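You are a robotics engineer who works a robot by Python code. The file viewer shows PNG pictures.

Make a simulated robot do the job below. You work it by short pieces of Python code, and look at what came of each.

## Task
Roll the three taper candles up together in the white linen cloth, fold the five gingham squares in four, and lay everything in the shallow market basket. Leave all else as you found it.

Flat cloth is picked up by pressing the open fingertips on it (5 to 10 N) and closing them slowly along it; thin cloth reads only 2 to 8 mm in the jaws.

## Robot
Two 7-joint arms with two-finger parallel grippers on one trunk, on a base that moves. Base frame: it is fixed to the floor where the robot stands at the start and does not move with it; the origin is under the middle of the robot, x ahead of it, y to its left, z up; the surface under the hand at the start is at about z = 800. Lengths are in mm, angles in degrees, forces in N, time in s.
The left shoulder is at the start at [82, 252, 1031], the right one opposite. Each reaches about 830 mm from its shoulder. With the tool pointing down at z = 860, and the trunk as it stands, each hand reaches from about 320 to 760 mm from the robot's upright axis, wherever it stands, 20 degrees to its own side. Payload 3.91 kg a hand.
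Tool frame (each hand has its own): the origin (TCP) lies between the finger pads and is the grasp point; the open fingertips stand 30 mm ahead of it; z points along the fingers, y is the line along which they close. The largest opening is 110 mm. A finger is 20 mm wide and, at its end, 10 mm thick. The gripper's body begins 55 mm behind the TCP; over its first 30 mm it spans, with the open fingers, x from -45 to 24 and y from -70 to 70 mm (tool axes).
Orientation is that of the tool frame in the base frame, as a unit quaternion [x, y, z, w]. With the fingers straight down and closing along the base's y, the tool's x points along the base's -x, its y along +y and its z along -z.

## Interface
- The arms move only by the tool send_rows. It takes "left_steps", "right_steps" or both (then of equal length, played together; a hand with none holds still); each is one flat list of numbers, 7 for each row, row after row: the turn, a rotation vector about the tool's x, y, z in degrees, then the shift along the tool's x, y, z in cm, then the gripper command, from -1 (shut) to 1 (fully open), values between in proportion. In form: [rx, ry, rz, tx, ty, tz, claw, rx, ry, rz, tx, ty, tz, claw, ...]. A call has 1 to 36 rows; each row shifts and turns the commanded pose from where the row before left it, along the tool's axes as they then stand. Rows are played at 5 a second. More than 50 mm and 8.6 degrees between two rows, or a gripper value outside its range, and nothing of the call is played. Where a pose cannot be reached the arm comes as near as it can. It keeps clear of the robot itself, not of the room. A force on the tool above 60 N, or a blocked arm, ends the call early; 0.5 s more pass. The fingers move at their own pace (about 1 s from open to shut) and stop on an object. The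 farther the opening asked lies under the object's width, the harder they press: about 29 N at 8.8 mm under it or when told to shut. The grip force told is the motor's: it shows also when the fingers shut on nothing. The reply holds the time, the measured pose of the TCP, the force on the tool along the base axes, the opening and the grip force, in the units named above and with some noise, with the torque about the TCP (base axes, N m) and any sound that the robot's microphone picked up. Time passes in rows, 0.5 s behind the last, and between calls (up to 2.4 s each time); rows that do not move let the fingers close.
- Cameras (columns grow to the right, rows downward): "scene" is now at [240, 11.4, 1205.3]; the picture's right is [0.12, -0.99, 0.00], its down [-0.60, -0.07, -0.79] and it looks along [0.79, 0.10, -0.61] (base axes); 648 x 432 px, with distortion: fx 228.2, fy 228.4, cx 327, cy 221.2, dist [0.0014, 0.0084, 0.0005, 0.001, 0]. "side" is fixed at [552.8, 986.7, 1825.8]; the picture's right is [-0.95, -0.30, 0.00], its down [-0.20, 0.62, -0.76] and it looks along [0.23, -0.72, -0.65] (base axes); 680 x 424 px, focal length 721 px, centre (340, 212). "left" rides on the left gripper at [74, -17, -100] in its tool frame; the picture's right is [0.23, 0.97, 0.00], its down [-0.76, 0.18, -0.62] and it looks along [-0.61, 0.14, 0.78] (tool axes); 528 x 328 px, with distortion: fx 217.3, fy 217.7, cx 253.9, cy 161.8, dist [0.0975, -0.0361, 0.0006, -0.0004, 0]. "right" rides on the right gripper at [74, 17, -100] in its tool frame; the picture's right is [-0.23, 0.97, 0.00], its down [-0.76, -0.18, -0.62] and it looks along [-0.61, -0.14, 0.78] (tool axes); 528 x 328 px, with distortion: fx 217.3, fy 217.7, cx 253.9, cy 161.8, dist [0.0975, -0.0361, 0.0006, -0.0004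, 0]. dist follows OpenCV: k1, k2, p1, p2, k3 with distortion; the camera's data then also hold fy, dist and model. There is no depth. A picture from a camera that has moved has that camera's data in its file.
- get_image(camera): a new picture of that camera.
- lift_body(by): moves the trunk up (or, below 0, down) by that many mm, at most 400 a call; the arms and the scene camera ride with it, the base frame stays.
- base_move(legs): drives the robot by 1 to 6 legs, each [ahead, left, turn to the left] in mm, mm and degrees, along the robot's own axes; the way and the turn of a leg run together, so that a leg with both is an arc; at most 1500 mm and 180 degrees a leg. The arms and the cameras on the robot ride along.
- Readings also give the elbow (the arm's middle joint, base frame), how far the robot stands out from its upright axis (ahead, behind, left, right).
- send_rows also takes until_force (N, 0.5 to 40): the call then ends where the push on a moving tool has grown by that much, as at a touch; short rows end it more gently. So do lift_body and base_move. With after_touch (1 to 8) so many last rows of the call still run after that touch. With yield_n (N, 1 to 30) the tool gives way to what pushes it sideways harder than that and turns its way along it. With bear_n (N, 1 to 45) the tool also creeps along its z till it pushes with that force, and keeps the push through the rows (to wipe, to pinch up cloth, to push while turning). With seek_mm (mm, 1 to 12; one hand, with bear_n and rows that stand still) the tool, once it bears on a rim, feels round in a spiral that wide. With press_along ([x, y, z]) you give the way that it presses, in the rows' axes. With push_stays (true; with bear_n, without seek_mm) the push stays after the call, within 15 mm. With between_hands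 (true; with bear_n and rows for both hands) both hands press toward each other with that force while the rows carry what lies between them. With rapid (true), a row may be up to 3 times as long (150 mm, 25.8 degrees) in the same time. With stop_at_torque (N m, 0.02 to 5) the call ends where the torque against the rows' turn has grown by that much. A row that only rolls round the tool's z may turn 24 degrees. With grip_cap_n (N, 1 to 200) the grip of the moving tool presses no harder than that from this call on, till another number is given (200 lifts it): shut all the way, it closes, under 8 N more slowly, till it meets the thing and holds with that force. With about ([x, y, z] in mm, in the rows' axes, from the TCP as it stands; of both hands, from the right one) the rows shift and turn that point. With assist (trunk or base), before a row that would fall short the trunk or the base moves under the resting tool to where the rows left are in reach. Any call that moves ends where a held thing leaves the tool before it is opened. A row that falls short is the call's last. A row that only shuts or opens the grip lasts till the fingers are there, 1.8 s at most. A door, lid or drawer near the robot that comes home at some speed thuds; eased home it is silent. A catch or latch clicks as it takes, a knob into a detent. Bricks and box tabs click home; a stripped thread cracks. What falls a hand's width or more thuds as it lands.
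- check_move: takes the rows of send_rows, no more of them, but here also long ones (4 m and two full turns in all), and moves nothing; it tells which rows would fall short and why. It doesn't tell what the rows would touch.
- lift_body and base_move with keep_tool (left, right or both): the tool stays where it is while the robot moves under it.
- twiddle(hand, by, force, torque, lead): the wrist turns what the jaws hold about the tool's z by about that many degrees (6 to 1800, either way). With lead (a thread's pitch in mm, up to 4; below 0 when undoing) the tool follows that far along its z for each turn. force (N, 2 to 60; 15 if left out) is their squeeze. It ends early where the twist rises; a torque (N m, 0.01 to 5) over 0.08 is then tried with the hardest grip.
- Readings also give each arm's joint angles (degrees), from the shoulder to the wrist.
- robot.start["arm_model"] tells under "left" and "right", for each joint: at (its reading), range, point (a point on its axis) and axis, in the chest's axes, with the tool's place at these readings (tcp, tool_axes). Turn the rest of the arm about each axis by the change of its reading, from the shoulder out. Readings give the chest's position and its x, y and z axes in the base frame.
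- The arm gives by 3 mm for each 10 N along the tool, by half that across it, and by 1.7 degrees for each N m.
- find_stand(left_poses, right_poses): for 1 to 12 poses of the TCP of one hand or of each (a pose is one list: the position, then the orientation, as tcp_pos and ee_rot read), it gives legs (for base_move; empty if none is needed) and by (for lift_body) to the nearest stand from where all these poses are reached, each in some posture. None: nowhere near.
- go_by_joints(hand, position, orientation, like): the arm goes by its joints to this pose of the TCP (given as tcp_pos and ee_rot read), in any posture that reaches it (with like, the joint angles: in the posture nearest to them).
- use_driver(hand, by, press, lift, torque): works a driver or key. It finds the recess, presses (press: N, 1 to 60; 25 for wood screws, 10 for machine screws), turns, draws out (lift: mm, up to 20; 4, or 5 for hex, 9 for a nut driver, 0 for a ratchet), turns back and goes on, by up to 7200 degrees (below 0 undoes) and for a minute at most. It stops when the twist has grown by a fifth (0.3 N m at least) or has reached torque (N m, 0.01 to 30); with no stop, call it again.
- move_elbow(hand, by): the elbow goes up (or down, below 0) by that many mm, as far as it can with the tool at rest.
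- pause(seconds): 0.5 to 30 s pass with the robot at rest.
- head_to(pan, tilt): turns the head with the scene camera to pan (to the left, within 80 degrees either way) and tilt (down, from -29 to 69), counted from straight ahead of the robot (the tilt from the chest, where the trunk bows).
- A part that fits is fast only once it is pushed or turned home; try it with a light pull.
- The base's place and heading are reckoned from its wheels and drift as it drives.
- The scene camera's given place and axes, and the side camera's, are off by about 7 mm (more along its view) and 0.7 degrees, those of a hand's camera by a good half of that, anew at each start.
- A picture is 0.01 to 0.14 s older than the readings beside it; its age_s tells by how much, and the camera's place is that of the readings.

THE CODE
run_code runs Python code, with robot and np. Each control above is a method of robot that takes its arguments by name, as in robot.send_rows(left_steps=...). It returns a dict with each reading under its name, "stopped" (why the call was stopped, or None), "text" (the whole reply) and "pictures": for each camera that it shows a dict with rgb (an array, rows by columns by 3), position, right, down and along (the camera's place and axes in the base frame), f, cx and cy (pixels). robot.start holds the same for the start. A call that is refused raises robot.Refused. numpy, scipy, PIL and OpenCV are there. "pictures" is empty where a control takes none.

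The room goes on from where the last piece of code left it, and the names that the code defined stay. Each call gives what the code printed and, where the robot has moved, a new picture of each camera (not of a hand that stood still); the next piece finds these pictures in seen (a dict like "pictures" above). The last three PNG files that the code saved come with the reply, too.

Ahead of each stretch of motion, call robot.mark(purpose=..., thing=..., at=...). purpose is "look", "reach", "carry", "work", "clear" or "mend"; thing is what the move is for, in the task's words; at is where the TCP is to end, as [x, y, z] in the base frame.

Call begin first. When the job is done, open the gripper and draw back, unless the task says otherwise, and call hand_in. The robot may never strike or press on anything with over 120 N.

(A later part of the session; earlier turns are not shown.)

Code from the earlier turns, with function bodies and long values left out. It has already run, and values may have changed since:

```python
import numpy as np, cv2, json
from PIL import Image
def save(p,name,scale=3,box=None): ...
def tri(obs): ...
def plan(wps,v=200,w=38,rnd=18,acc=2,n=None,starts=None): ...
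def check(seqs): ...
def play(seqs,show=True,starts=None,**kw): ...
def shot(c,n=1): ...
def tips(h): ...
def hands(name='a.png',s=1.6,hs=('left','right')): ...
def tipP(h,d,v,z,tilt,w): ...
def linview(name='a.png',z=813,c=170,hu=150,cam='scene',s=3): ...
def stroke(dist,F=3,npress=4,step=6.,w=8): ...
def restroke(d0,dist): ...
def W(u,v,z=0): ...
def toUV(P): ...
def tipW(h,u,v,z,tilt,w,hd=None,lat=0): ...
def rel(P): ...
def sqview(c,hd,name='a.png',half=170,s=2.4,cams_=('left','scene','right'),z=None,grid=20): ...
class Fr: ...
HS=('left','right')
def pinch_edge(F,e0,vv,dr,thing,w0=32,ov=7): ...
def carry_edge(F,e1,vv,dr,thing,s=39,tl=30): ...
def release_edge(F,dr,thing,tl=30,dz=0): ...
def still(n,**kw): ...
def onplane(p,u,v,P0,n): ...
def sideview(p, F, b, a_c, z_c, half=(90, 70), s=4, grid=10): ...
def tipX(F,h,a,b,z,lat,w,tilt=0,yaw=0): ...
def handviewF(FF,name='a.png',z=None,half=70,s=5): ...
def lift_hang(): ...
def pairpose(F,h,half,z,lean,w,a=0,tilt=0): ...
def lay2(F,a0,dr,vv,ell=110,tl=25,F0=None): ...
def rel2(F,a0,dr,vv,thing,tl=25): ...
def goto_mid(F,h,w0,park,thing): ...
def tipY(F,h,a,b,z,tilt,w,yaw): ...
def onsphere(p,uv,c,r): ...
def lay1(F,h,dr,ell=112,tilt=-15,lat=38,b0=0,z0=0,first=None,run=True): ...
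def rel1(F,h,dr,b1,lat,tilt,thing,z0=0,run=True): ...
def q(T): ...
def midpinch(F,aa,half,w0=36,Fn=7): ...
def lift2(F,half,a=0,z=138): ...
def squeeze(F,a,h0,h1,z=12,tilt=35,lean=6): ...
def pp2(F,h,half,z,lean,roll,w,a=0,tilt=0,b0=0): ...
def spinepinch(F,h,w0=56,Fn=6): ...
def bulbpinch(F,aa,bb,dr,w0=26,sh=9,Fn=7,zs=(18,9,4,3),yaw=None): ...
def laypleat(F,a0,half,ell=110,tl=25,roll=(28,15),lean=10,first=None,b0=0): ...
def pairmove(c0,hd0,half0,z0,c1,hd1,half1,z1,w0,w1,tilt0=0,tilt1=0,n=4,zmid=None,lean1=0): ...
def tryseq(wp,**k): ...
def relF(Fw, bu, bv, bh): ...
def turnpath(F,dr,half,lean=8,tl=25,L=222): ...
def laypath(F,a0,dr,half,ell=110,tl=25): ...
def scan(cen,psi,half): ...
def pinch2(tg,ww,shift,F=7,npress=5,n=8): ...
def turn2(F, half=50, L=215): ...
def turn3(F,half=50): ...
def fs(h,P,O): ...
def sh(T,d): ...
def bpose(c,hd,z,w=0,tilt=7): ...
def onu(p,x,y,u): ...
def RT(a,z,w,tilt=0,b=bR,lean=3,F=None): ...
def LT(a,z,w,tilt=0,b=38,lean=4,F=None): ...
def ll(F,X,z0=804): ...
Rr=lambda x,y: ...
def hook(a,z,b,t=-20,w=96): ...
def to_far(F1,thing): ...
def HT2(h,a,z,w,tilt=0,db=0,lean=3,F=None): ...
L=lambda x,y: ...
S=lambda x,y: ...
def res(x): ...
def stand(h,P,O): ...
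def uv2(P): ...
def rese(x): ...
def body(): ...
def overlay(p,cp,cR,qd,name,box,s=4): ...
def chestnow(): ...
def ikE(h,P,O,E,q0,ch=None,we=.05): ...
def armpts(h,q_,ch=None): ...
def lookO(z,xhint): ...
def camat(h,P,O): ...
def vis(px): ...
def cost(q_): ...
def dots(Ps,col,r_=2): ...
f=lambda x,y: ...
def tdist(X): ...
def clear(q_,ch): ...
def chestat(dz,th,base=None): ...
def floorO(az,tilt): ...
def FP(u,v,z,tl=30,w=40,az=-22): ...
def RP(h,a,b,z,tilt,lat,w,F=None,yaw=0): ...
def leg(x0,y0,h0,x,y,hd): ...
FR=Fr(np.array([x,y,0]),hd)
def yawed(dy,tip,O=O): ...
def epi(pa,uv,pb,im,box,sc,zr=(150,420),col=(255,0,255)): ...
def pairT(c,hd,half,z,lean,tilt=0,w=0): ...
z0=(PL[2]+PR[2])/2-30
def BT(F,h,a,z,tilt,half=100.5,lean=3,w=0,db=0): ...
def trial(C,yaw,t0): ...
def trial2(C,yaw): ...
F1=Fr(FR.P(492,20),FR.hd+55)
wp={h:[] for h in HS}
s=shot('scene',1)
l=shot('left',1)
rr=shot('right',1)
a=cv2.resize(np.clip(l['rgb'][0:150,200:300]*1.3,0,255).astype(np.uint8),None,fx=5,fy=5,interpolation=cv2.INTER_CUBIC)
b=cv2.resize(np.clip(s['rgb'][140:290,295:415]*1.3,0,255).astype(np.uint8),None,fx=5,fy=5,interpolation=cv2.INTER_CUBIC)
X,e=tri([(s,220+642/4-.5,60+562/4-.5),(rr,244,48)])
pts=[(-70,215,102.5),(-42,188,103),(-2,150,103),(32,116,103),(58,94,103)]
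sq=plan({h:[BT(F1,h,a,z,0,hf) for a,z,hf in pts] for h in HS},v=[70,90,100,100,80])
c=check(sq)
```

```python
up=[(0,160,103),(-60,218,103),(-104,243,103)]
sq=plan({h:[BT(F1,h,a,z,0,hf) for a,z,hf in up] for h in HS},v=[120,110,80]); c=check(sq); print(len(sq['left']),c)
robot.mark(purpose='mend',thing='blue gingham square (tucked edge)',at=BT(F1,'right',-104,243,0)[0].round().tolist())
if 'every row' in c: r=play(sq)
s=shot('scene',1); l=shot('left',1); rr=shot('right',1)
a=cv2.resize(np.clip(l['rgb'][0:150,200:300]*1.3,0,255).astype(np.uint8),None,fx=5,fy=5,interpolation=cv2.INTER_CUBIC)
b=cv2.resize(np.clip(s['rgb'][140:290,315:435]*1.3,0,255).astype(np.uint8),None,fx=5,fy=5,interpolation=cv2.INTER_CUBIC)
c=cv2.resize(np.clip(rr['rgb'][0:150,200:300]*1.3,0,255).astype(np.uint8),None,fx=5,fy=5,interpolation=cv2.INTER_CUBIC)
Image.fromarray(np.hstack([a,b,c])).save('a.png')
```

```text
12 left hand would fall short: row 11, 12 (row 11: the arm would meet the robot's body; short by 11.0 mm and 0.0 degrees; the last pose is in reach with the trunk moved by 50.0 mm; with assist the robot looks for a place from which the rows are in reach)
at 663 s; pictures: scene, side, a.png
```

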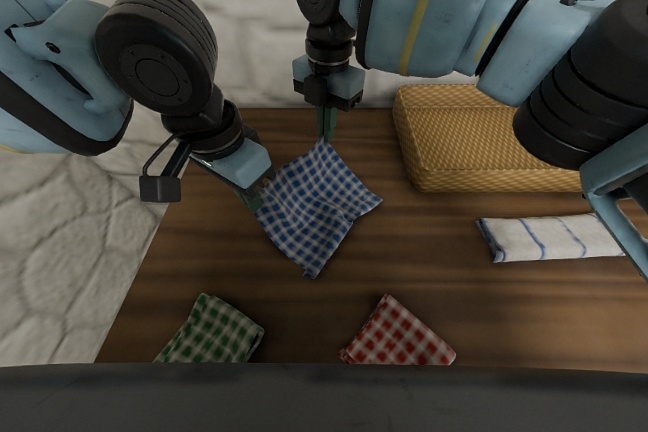

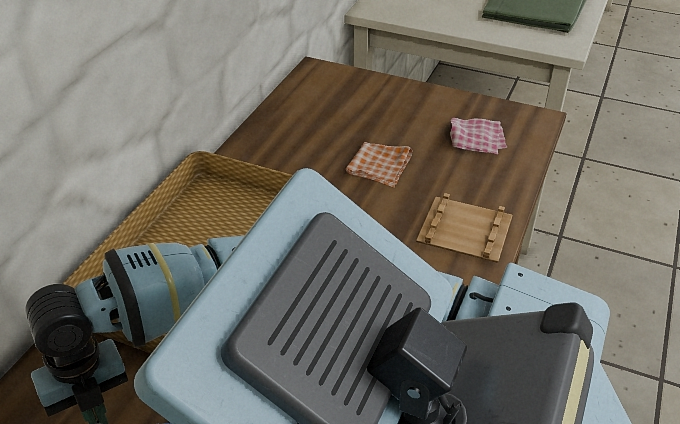

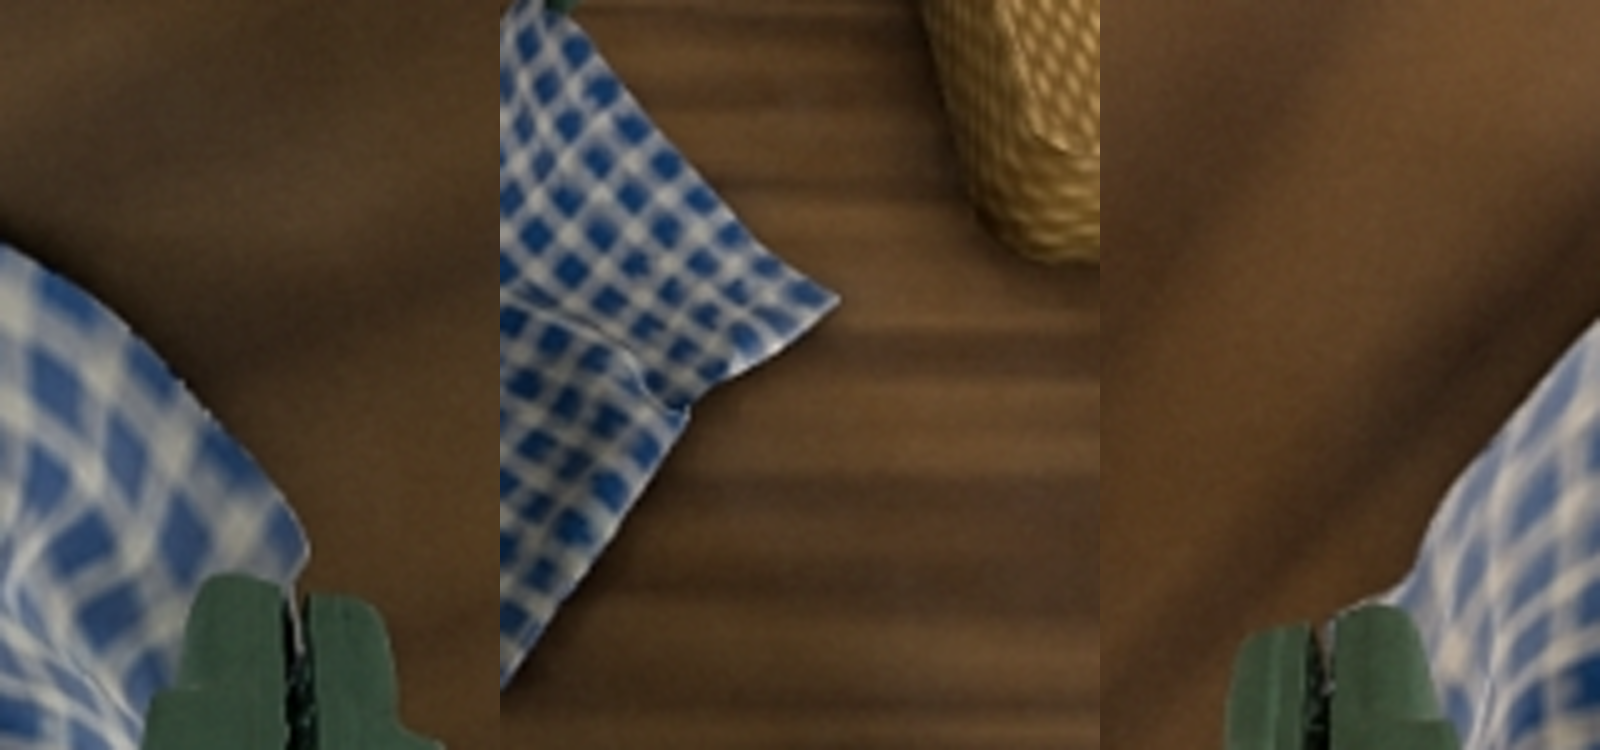

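```python
up=[(0,160,0),(-58,218,-5),(-100,242,-10)]
sw=[(-80,226,-8),(-45,210,-4),(-10,184,0),(26,150,4),(56,116,8),(78,94,10)]
sq=plan({h:[BT(F1,h,a,z,t,104) for a,z,t in up+sw] for h in HS},v=130); c=check(sq); print(len(sq['left']),c)
sq=plan({h:[BT(F1,h,a,z,t,104) for a,z,t in up] for h in HS},v=[120,110,80])
if 'every row' in c:
    robot.mark(purpose='mend',thing='blue gingham square (tucked edge)',at=BT(F1,'right',-100,242,-10)[0].round().tolist())
    r=play(sq)
    s=shot('scene',1); l=shot('left',1); rr=shot('right',1)
    a=cv2.resize(np.clip(l['rgb'][0:150,220:340]*1.3,0,255).astype(np.uint8),None,fx=5,fy=5,interpolation=cv2.INTER_CUBIC)
    b=cv2.resize(np.clip(s['rgb'][140:290,305:435]*1.3,0,255).astype(np.uint8),None,fx=5,fy=5,interpolation=cv2.INTER_CUBIC)
    c=cv2.resize(np.clip(rr['rgb'][0:150,170:290]*1.3,0,255).astype(np.uint8),None,fx=5,fy=5,interpolation=cv2.INTER_CUBIC)
    Image.fromarray(np.hstack([a,b,c])).save('a.png')
```

```text
19 every row is in reach
t=666.3 stop=None
  l [799.3, 537.0, 1076.2] w=1.8 gf=28.5 F=[-1.0, -0.1, -0.2] T=[0.03, -0.14, -0.01]
  r [959.6, 396.6, 1069.8] w=1.8 gf=29.6 F=[0.5, 0.1, -0.3] T=[0.01, 0.04, -0.02]
  left joints allow a turn about the tool's z of: [240.0, -30.0]
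  right joints allow a turn about the tool's z of: [270.0, -80.0]
  stops so far: 2
at 667 s; pictures: scene, right, left, side, a.png
```

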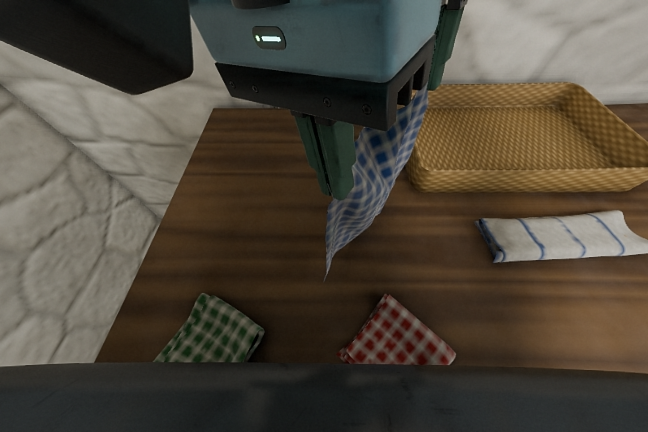

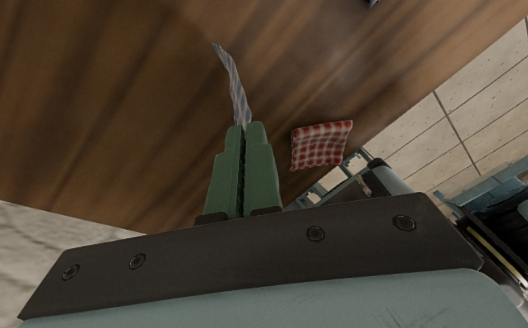

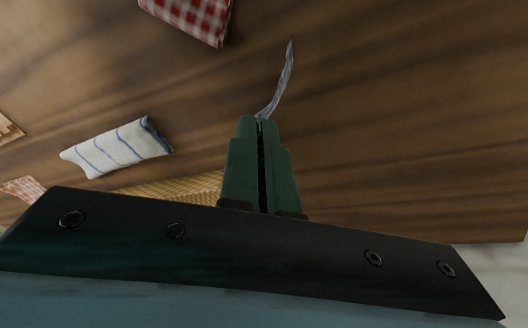

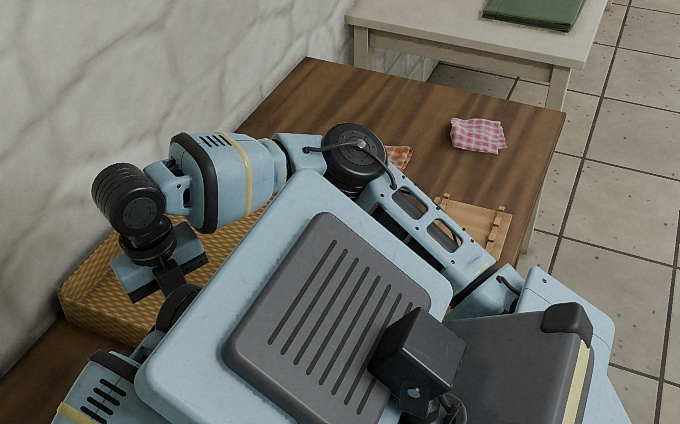

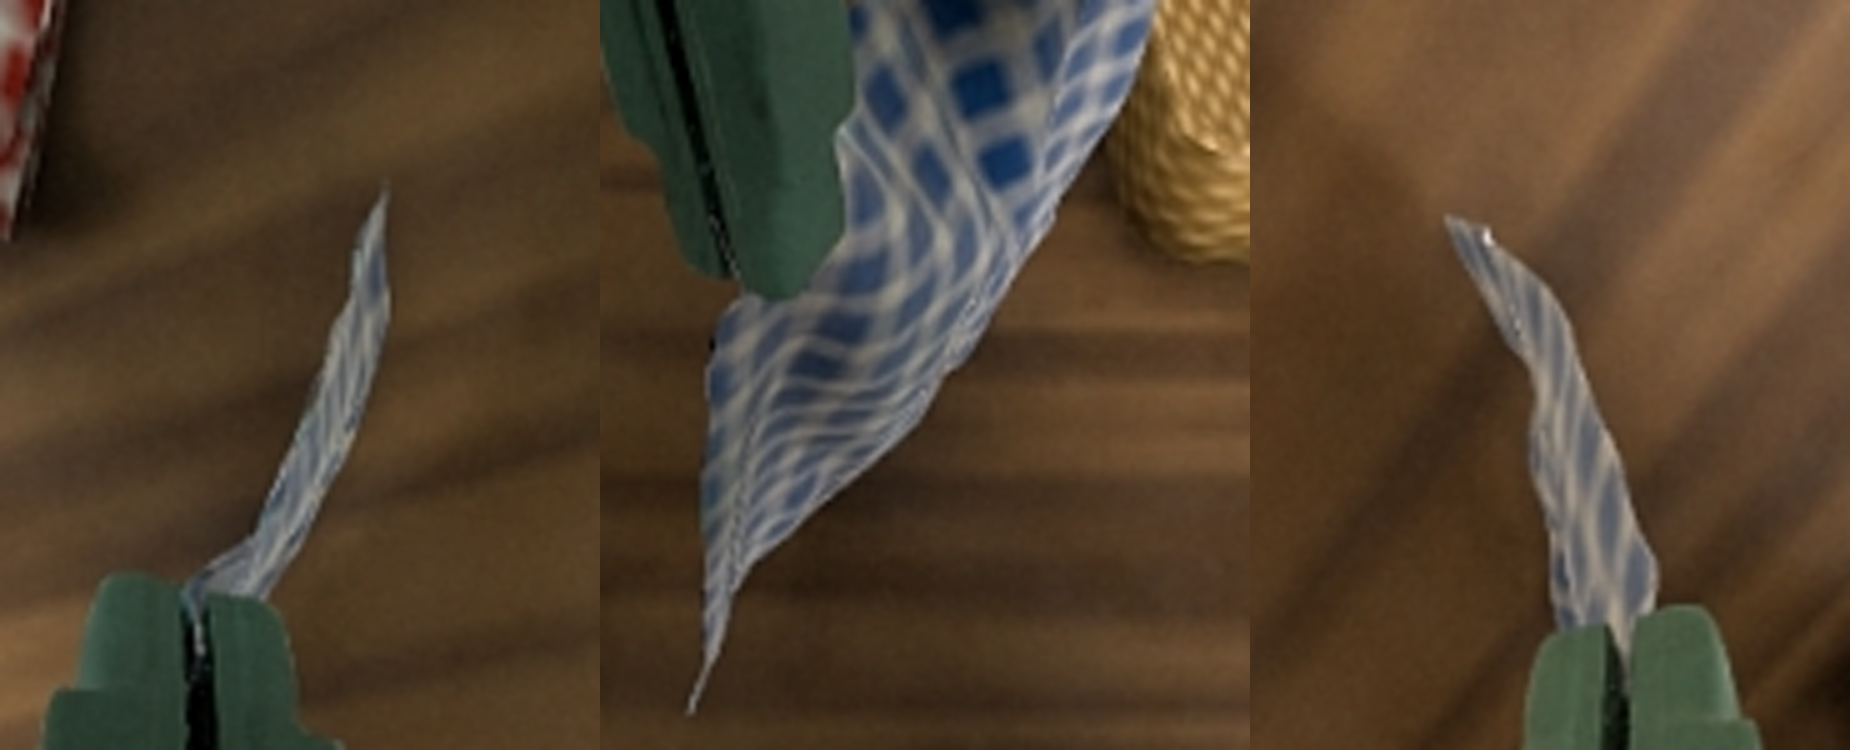

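```python
sw=[(-96,216,-10),(-48,203,-5),(-12,189,0),(24,156,4),(54,121,8),(76,98,10)]
sq=plan({h:[BT(F1,h,a,z,t,104) for a,z,t in sw] for h in HS},v=[60,110,110,100,100,80]); c=check(sq); print(len(sq['left']),c)
robot.mark(purpose='work',thing='blue gingham square (lay out, first fold)',at=BT(F1,'right',76,98,10)[0].round().tolist())
if 'every row' in c: r=play(sq)
ps=sqview(F1.c,F1.hd,'a.png',half=150,s=2.1)
```

```text
14 every row is in reach
t=671.5 stop=None
  l [910.1, 661.0, 930.8] w=1.8 gf=29.0 F=[-1.6, -0.3, 0.0] T=[0.01, -0.19, -0.03]
  r [1068.1, 520.9, 924.6] w=1.8 gf=28.8 F=[0.2, -0.1, 0.3] T=[-0.01, 0.08, 0.0]
  left joints allow a turn about the tool's z of: [220.0, -120.0]
  right joints allow a turn about the tool's z of: [270.0, -80.0]
  stops so far: 2
at 672 s; pictures: scene, right, left, side, a.png
```

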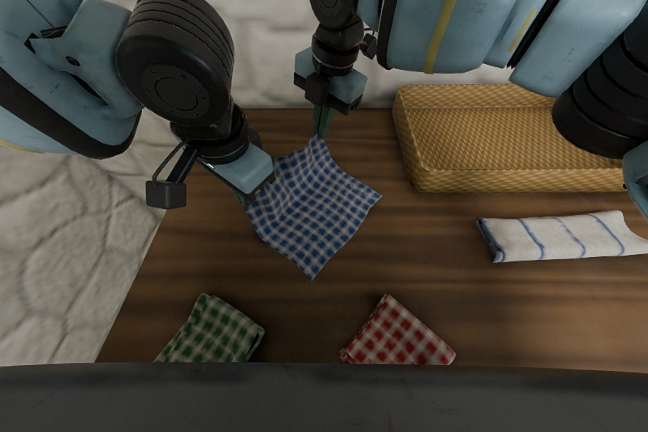

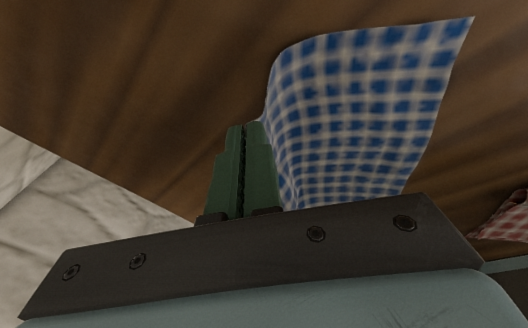

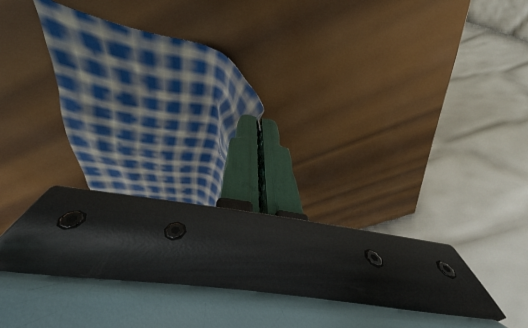

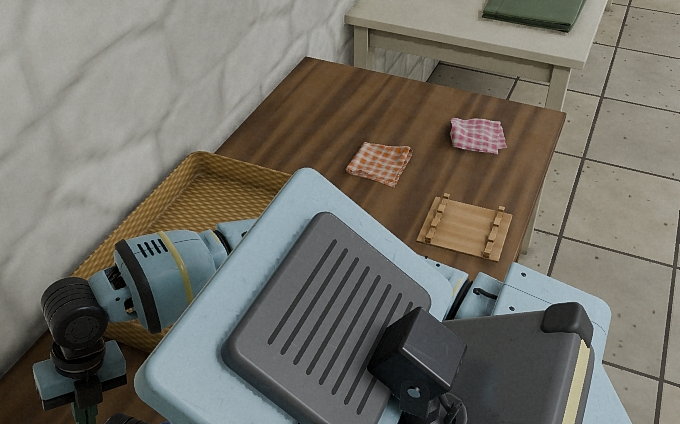

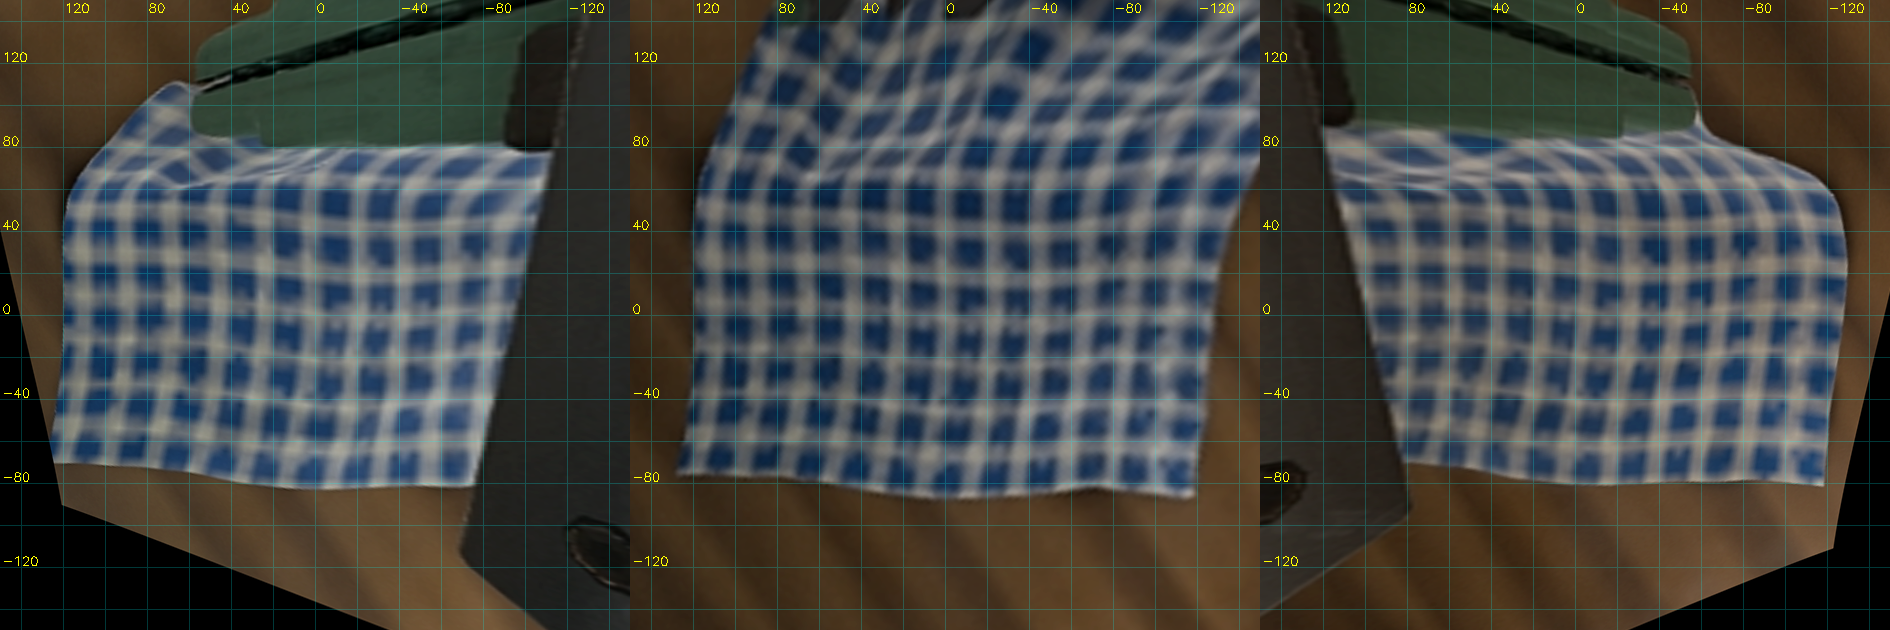

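```python
ae={'left':-51,'right':-62}; be={'left':116,'right':108}
pts=[(.27,98,10,.5),(.56,82,14,.9),(.82,50,21,1),(.96,23,26,1),(1,13,28,1)]
wp={h:[BT(F1,h,76+(ae[h]-76)*t,z,tl,104+(be[h]-104)*k) for t,z,tl,k in pts] for h in HS}
sq=plan(wp,v=[80,90,90,70,40]); c=check(sq); print(len(sq['left']),c)
robot.mark(purpose='work',thing='blue gingham square (first fold)',at=wp['right'][-1][0].round().tolist())
if 'every row' in c: r=play(sq)
ps=sqview(F1.c,F1.hd,'a.png',half=150,s=2.1)
```

```text
13 every row is in reach
t=675.3 stop=None
  l [811.6, 566.4, 844.7] w=1.8 gf=28.7 F=[-1.0, -0.6, 0.0] T=[0.05, -0.09, -0.03]
  r [974.4, 408.2, 837.6] w=1.8 gf=29.0 F=[0.1, 0.2, -0.1] T=[-0.02, 0.07, 0.0]
  left joints allow a turn about the tool's z of: [250.0, -90.0]
  right joints allow a turn about the tool's z of: [250.0, -90.0]
  stops so far: 2
at 675 s; pictures: scene, right, left, side, a.png
```

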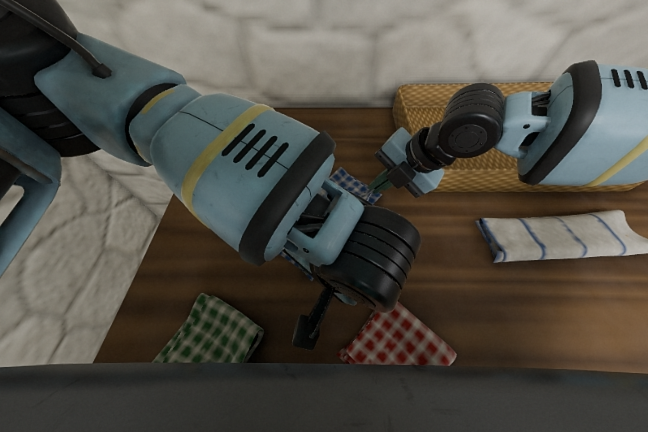

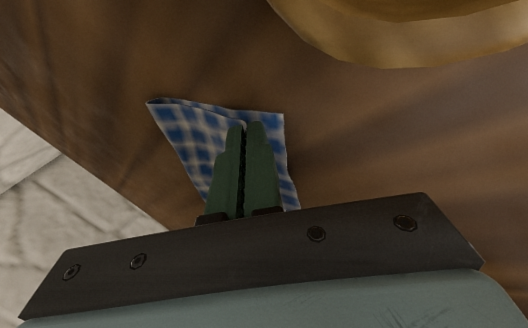

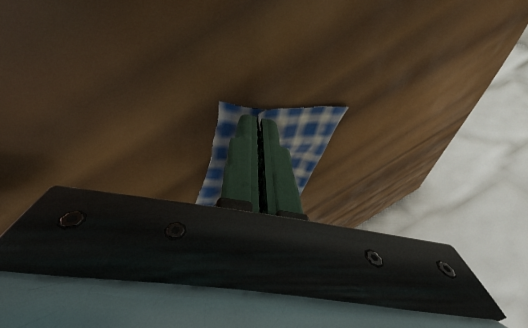

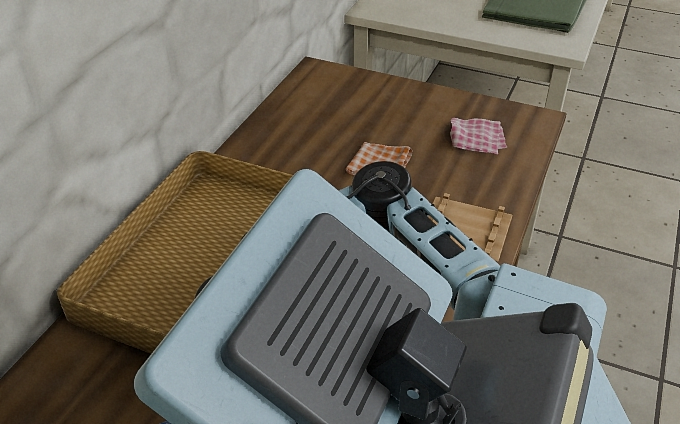

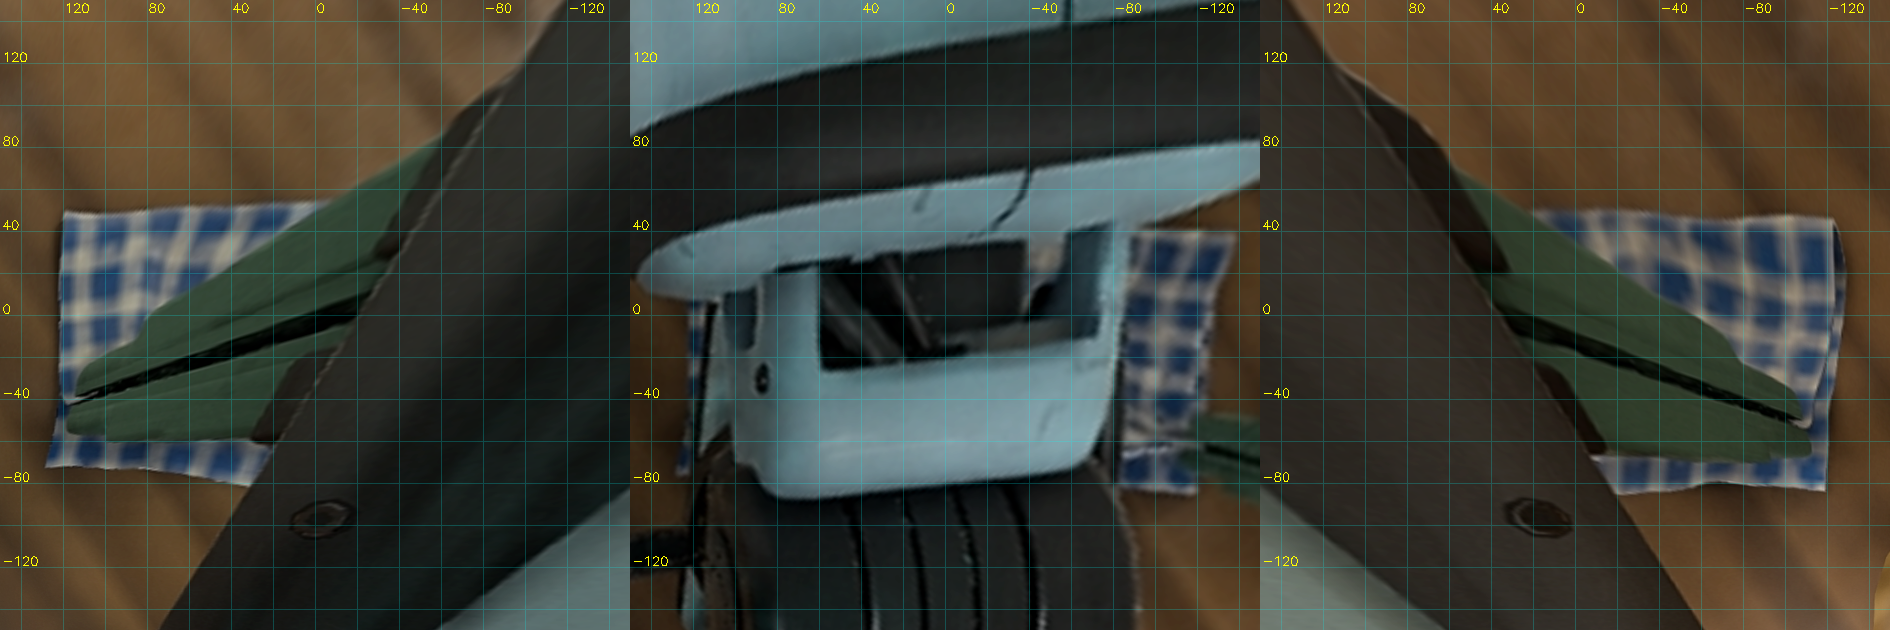

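```python
rel=[(1,14,28,14),(4,16,28,24),(9,22,27,28),(13,34,24,30),(11,48,18,32),(4,58,11,32)]
robot.mark(purpose='clear',thing='blue gingham square',at=BT(F1,'right',ae['right']-4,58,11,108)[0].round().tolist())
sq={h:[BT(F1,h,ae[h]-a,z,t,be[h],w=w) for a,z,t,w in rel] for h in HS}; c=check(sq); print(c)
r=play(sq)
F2=Fr(F1.P(-16,3,0),F1.hd-90)
wp={h:[] for h in HS}; c0=F1.P(-60,4,0); c1=F2.P(108,0,0)
for t in(.25,.5,.75,1):
    F=Fr(c0*(1-t)+c1*t,F1.hd-2.5-87.5*t)
    for h in HS: wp[h].append(pp2(F,h,112+(54-112)*t**2,58+18*min(1,2*t),3+t,0,30,tilt=11*(1-t)))
sq=plan(wp,v=200,w=41); c=check(sq); print(len(sq['left']),c)
hands('a.png',1.7)
```

```text
every row is in reach
t=676.9 stop=None
  l [814.3, 571.3, 892.4] w=32.0 gf=0.1 F=[-0.8, -0.1, 0.1] T=[0.02, -0.12, 0.0]
  r [977.1, 412.5, 885.1] w=32.3 gf=0.0 F=[-0.1, 0.0, -0.1] T=[0.0, 0.0, -0.01]
  left joints allow a turn about the tool's z of: [240.0, -100.0]
  right joints allow a turn about the tool's z of: [270.0, -90.0]
  stops so far: 2
13 every row is in reach
at 677 s; pictures: scene, right, left, side, a.png
```

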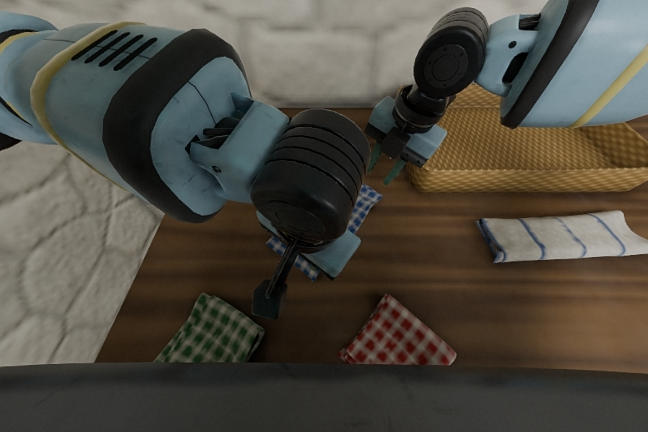

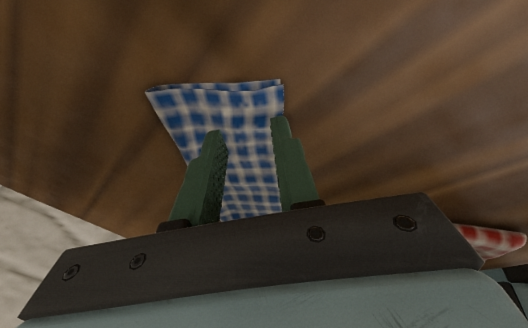

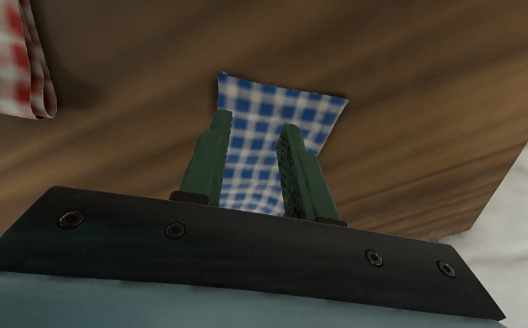

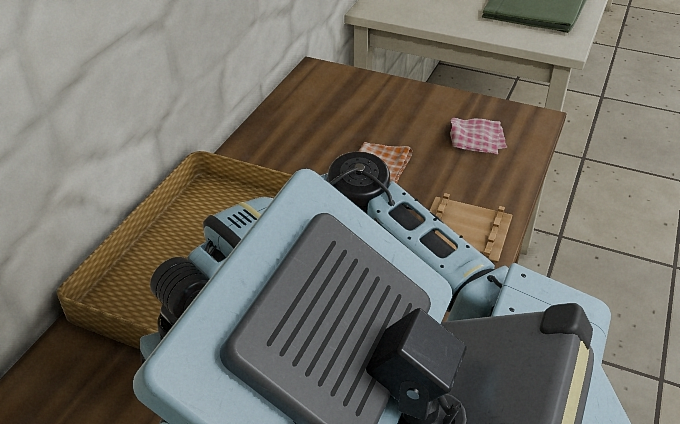

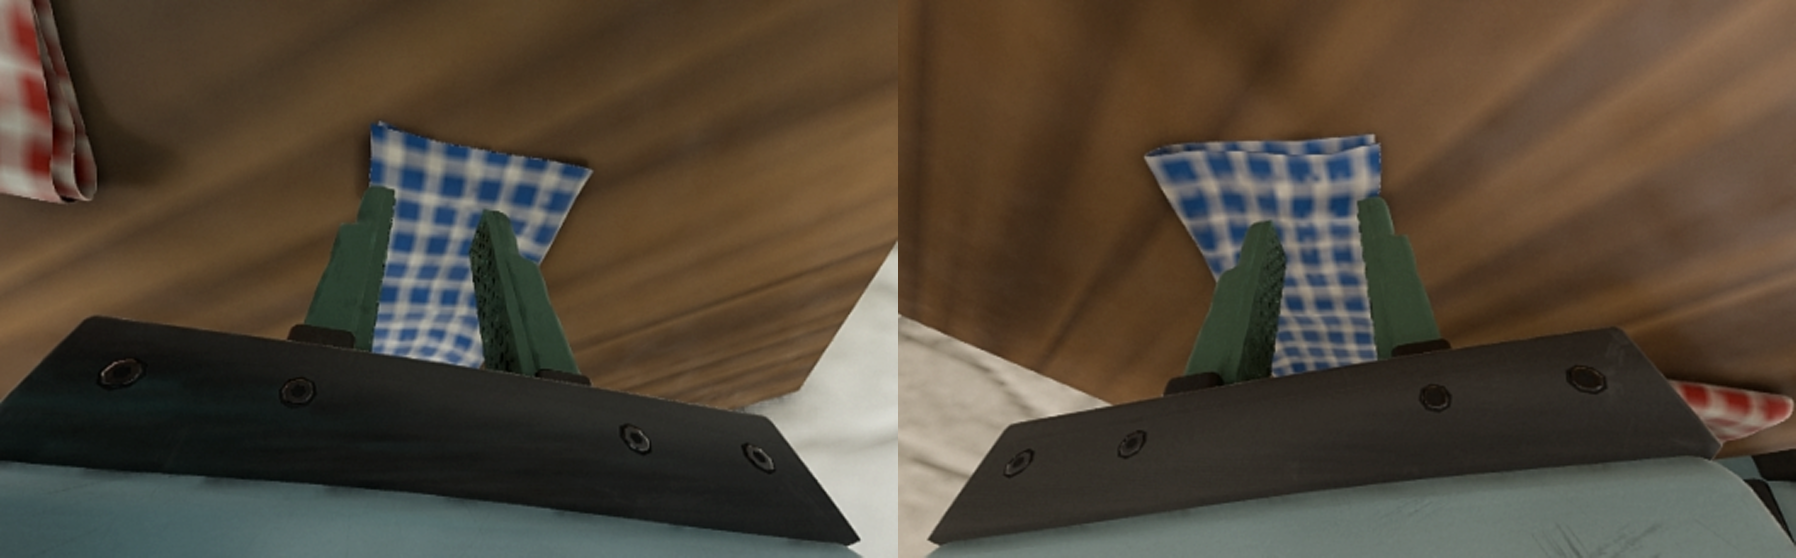

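```python
robot.mark(purpose='reach',thing='blue gingham square (far end, for the second fold)',at=list(F2.tip('right',110,-50,3,0,28)[0].round()))
r=play(sq)
ps=sqview(F2.c,F2.hd,'a.png',half=(150,100),s=3.1)
```

```text
t=679.9 stop=None
  l [1046.9, 498.3, 910.8] w=32.0 gf=0.1 F=[-1.0, -0.1, -0.1] T=[0.01, -0.12, -0.01]
  r [973.8, 414.1, 904.0] w=32.3 gf=0.1 F=[-0.1, -0.1, -0.1] T=[0.02, 0.0, 0.0]
  left joints allow a turn about the tool's z of: [100.0, -240.0]
  right joints allow a turn about the tool's z of: [180.0, -180.0]
  stops so far: 2
at 680 s; pictures: scene, right, left, side, a.png
```

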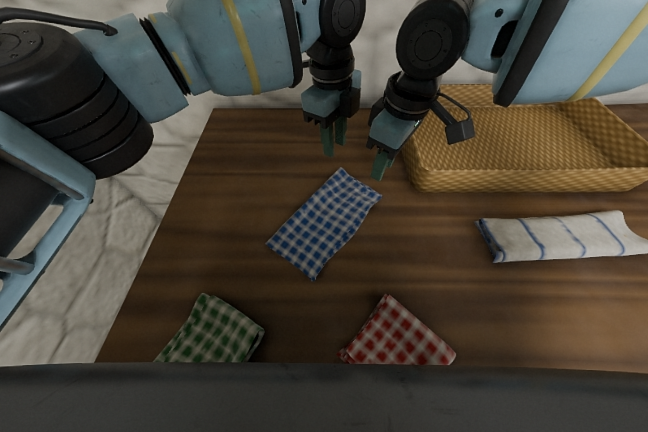

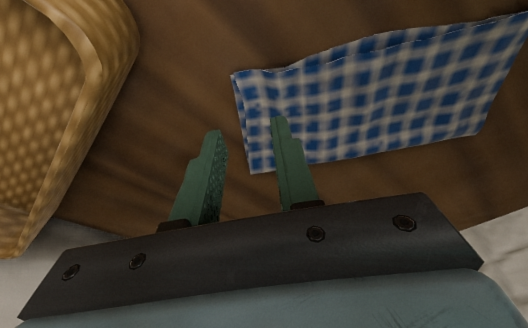

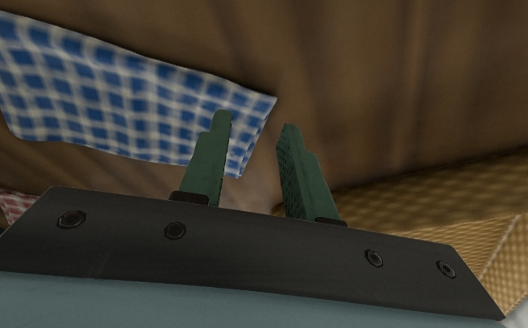

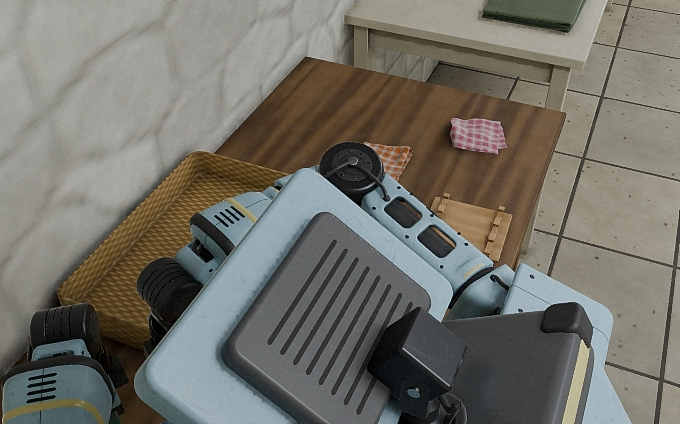

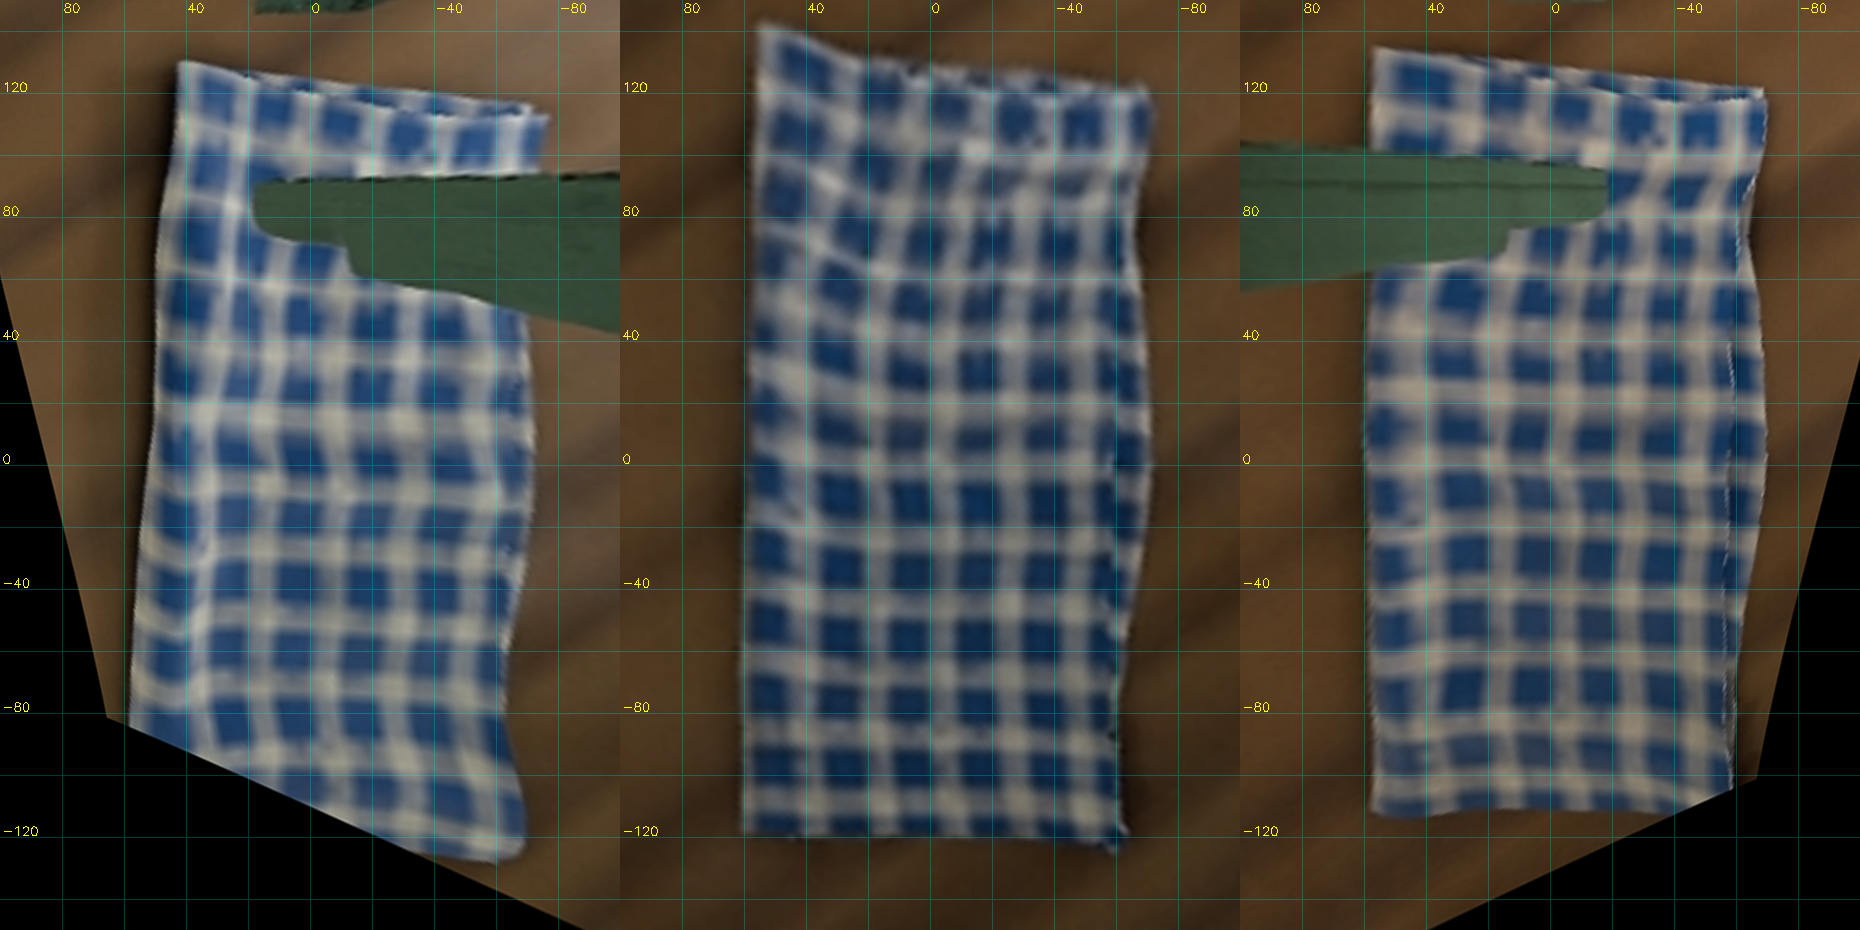

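```python
F2=Fr(F2.P(2,-4.5,0),F2.hd-2.8); bb={'left':49,'right':-49}; aa={'left':111,'right':111}
sq=plan({h:[HT2(h,aa[h],25,28,lean=4),HT2(h,aa[h],4,28,lean=4)] for h in HS},v=[110,50]); c=check(sq); print(c)
r=play(sq,show=False)
tg={h:HT2(h,aa[h],4,28,lean=4)[:2] for h in HS}
r=pinch2(tg,{h:28 for h in HS},{h:-F2.eu*10 for h in HS},F=7)
hands('a.png',1.7)
```

```text
every row is in reach
t=684.8 stop=None
  l [1036.3, 488.4, 836.0] w=2.9 gf=24.9 F=[-0.6, -2.3, 7.3] T=[0.08, -0.11, 0.0]
  r [965.9, 417.2, 827.7] w=1.8 gf=14.8 F=[1.5, -0.3, 5.3] T=[-0.05, 0.04, 0.0]
  left_mean force: [-0.16, -1.96, 7.02]
  right_mean force: [1.63, -0.93, 7.07]
  left joints allow a turn about the tool's z of: [100.0, -240.0]
  right joints allow a turn about the tool's z of: [170.0, -190.0]
  stops so far: 2
at 685 s; pictures: scene, right, left, side, a.png
```

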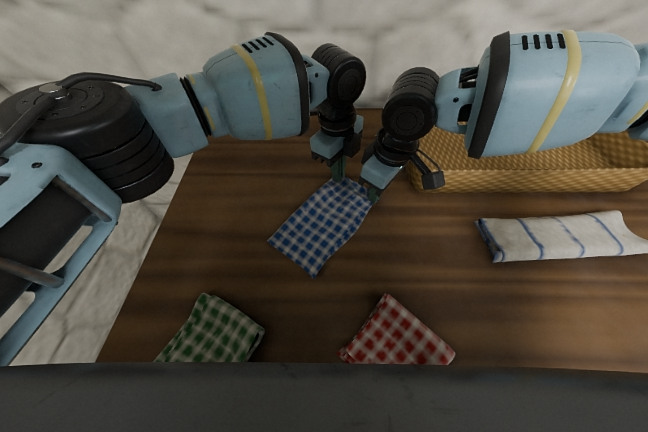

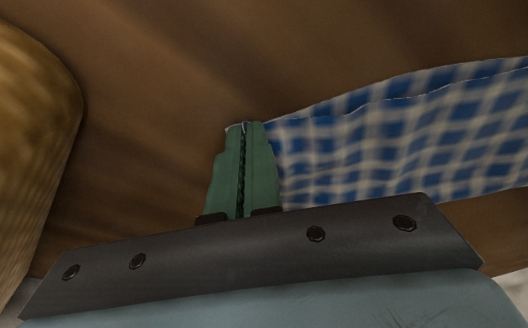

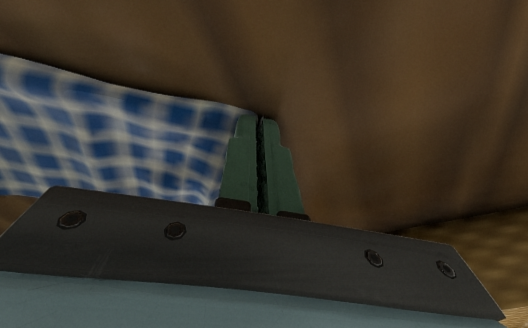

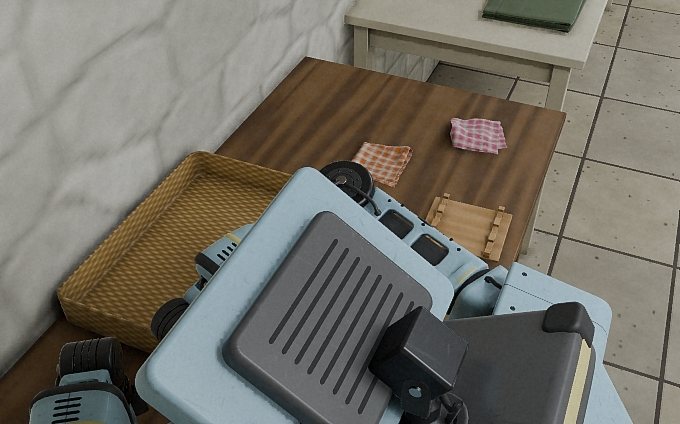

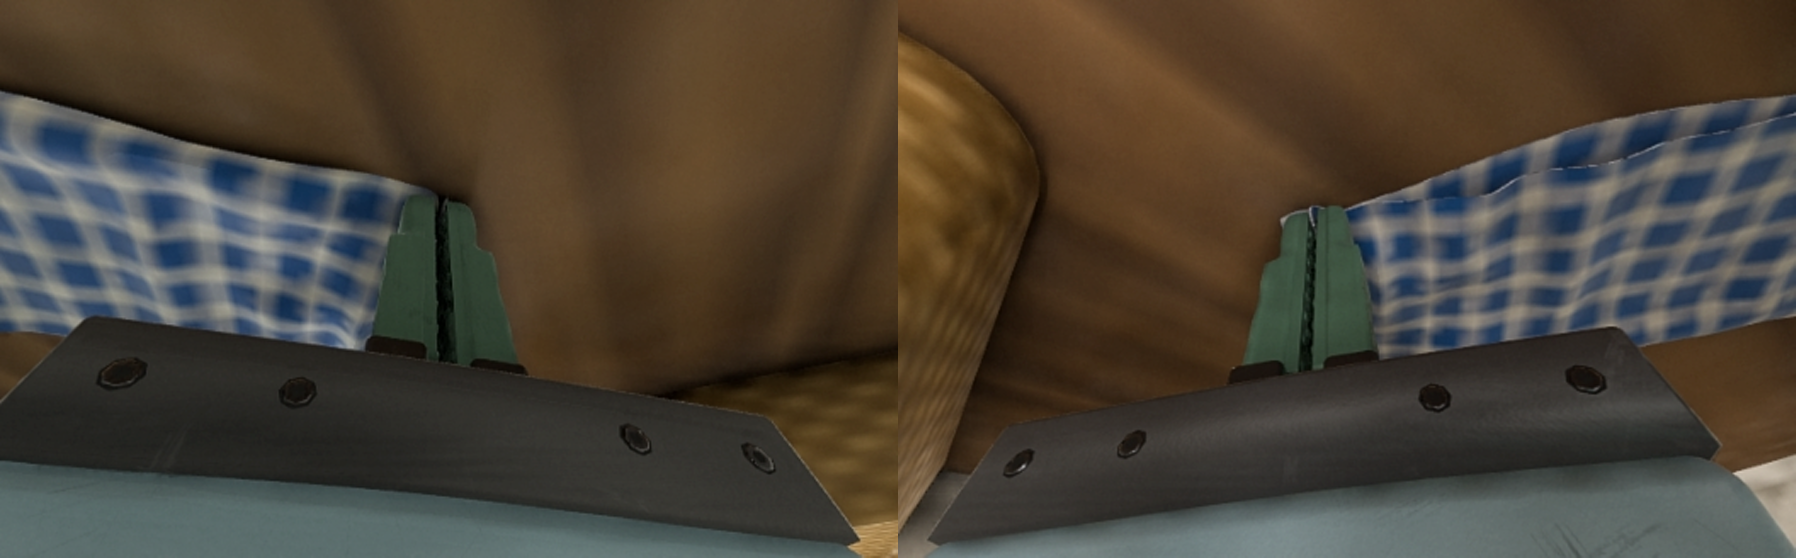

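```python
robot.mark(purpose='work',thing='blue gingham square (second fold)',at=HT2('right',-100,14,0,28)[0].round().tolist())
pts=[(96,18,0),(80,46,0),(60,68,0),(28,84,0)]
sq=plan({h:[HT2(h,a,z,0,t,lean=4) for a,z,t in pts] for h in HS},v=[50,80,90,90]); c=check(sq); print(c)
r=play(sq)
ps=sqview(F2.c,F2.hd,'a.png',half=(150,100),s=3.1)
```

```text
every row is in reach
t=686.9 stop=None
  l [983.7, 540.8, 914.9] w=2.9 gf=24.1 F=[-3.4, -2.2, -0.2] T=[0.0, -0.1, -0.01]
  r [911.7, 467.1, 909.4] w=1.8 gf=14.6 F=[2.2, 2.1, -0.4] T=[0.04, -0.04, 0.0]
  left joints allow a turn about the tool's z of: [110.0, -230.0]
  right joints allow a turn about the tool's z of: [160.0, -200.0]
  stops so far: 2
at 687 s; pictures: scene, right, left, side, a.png
```

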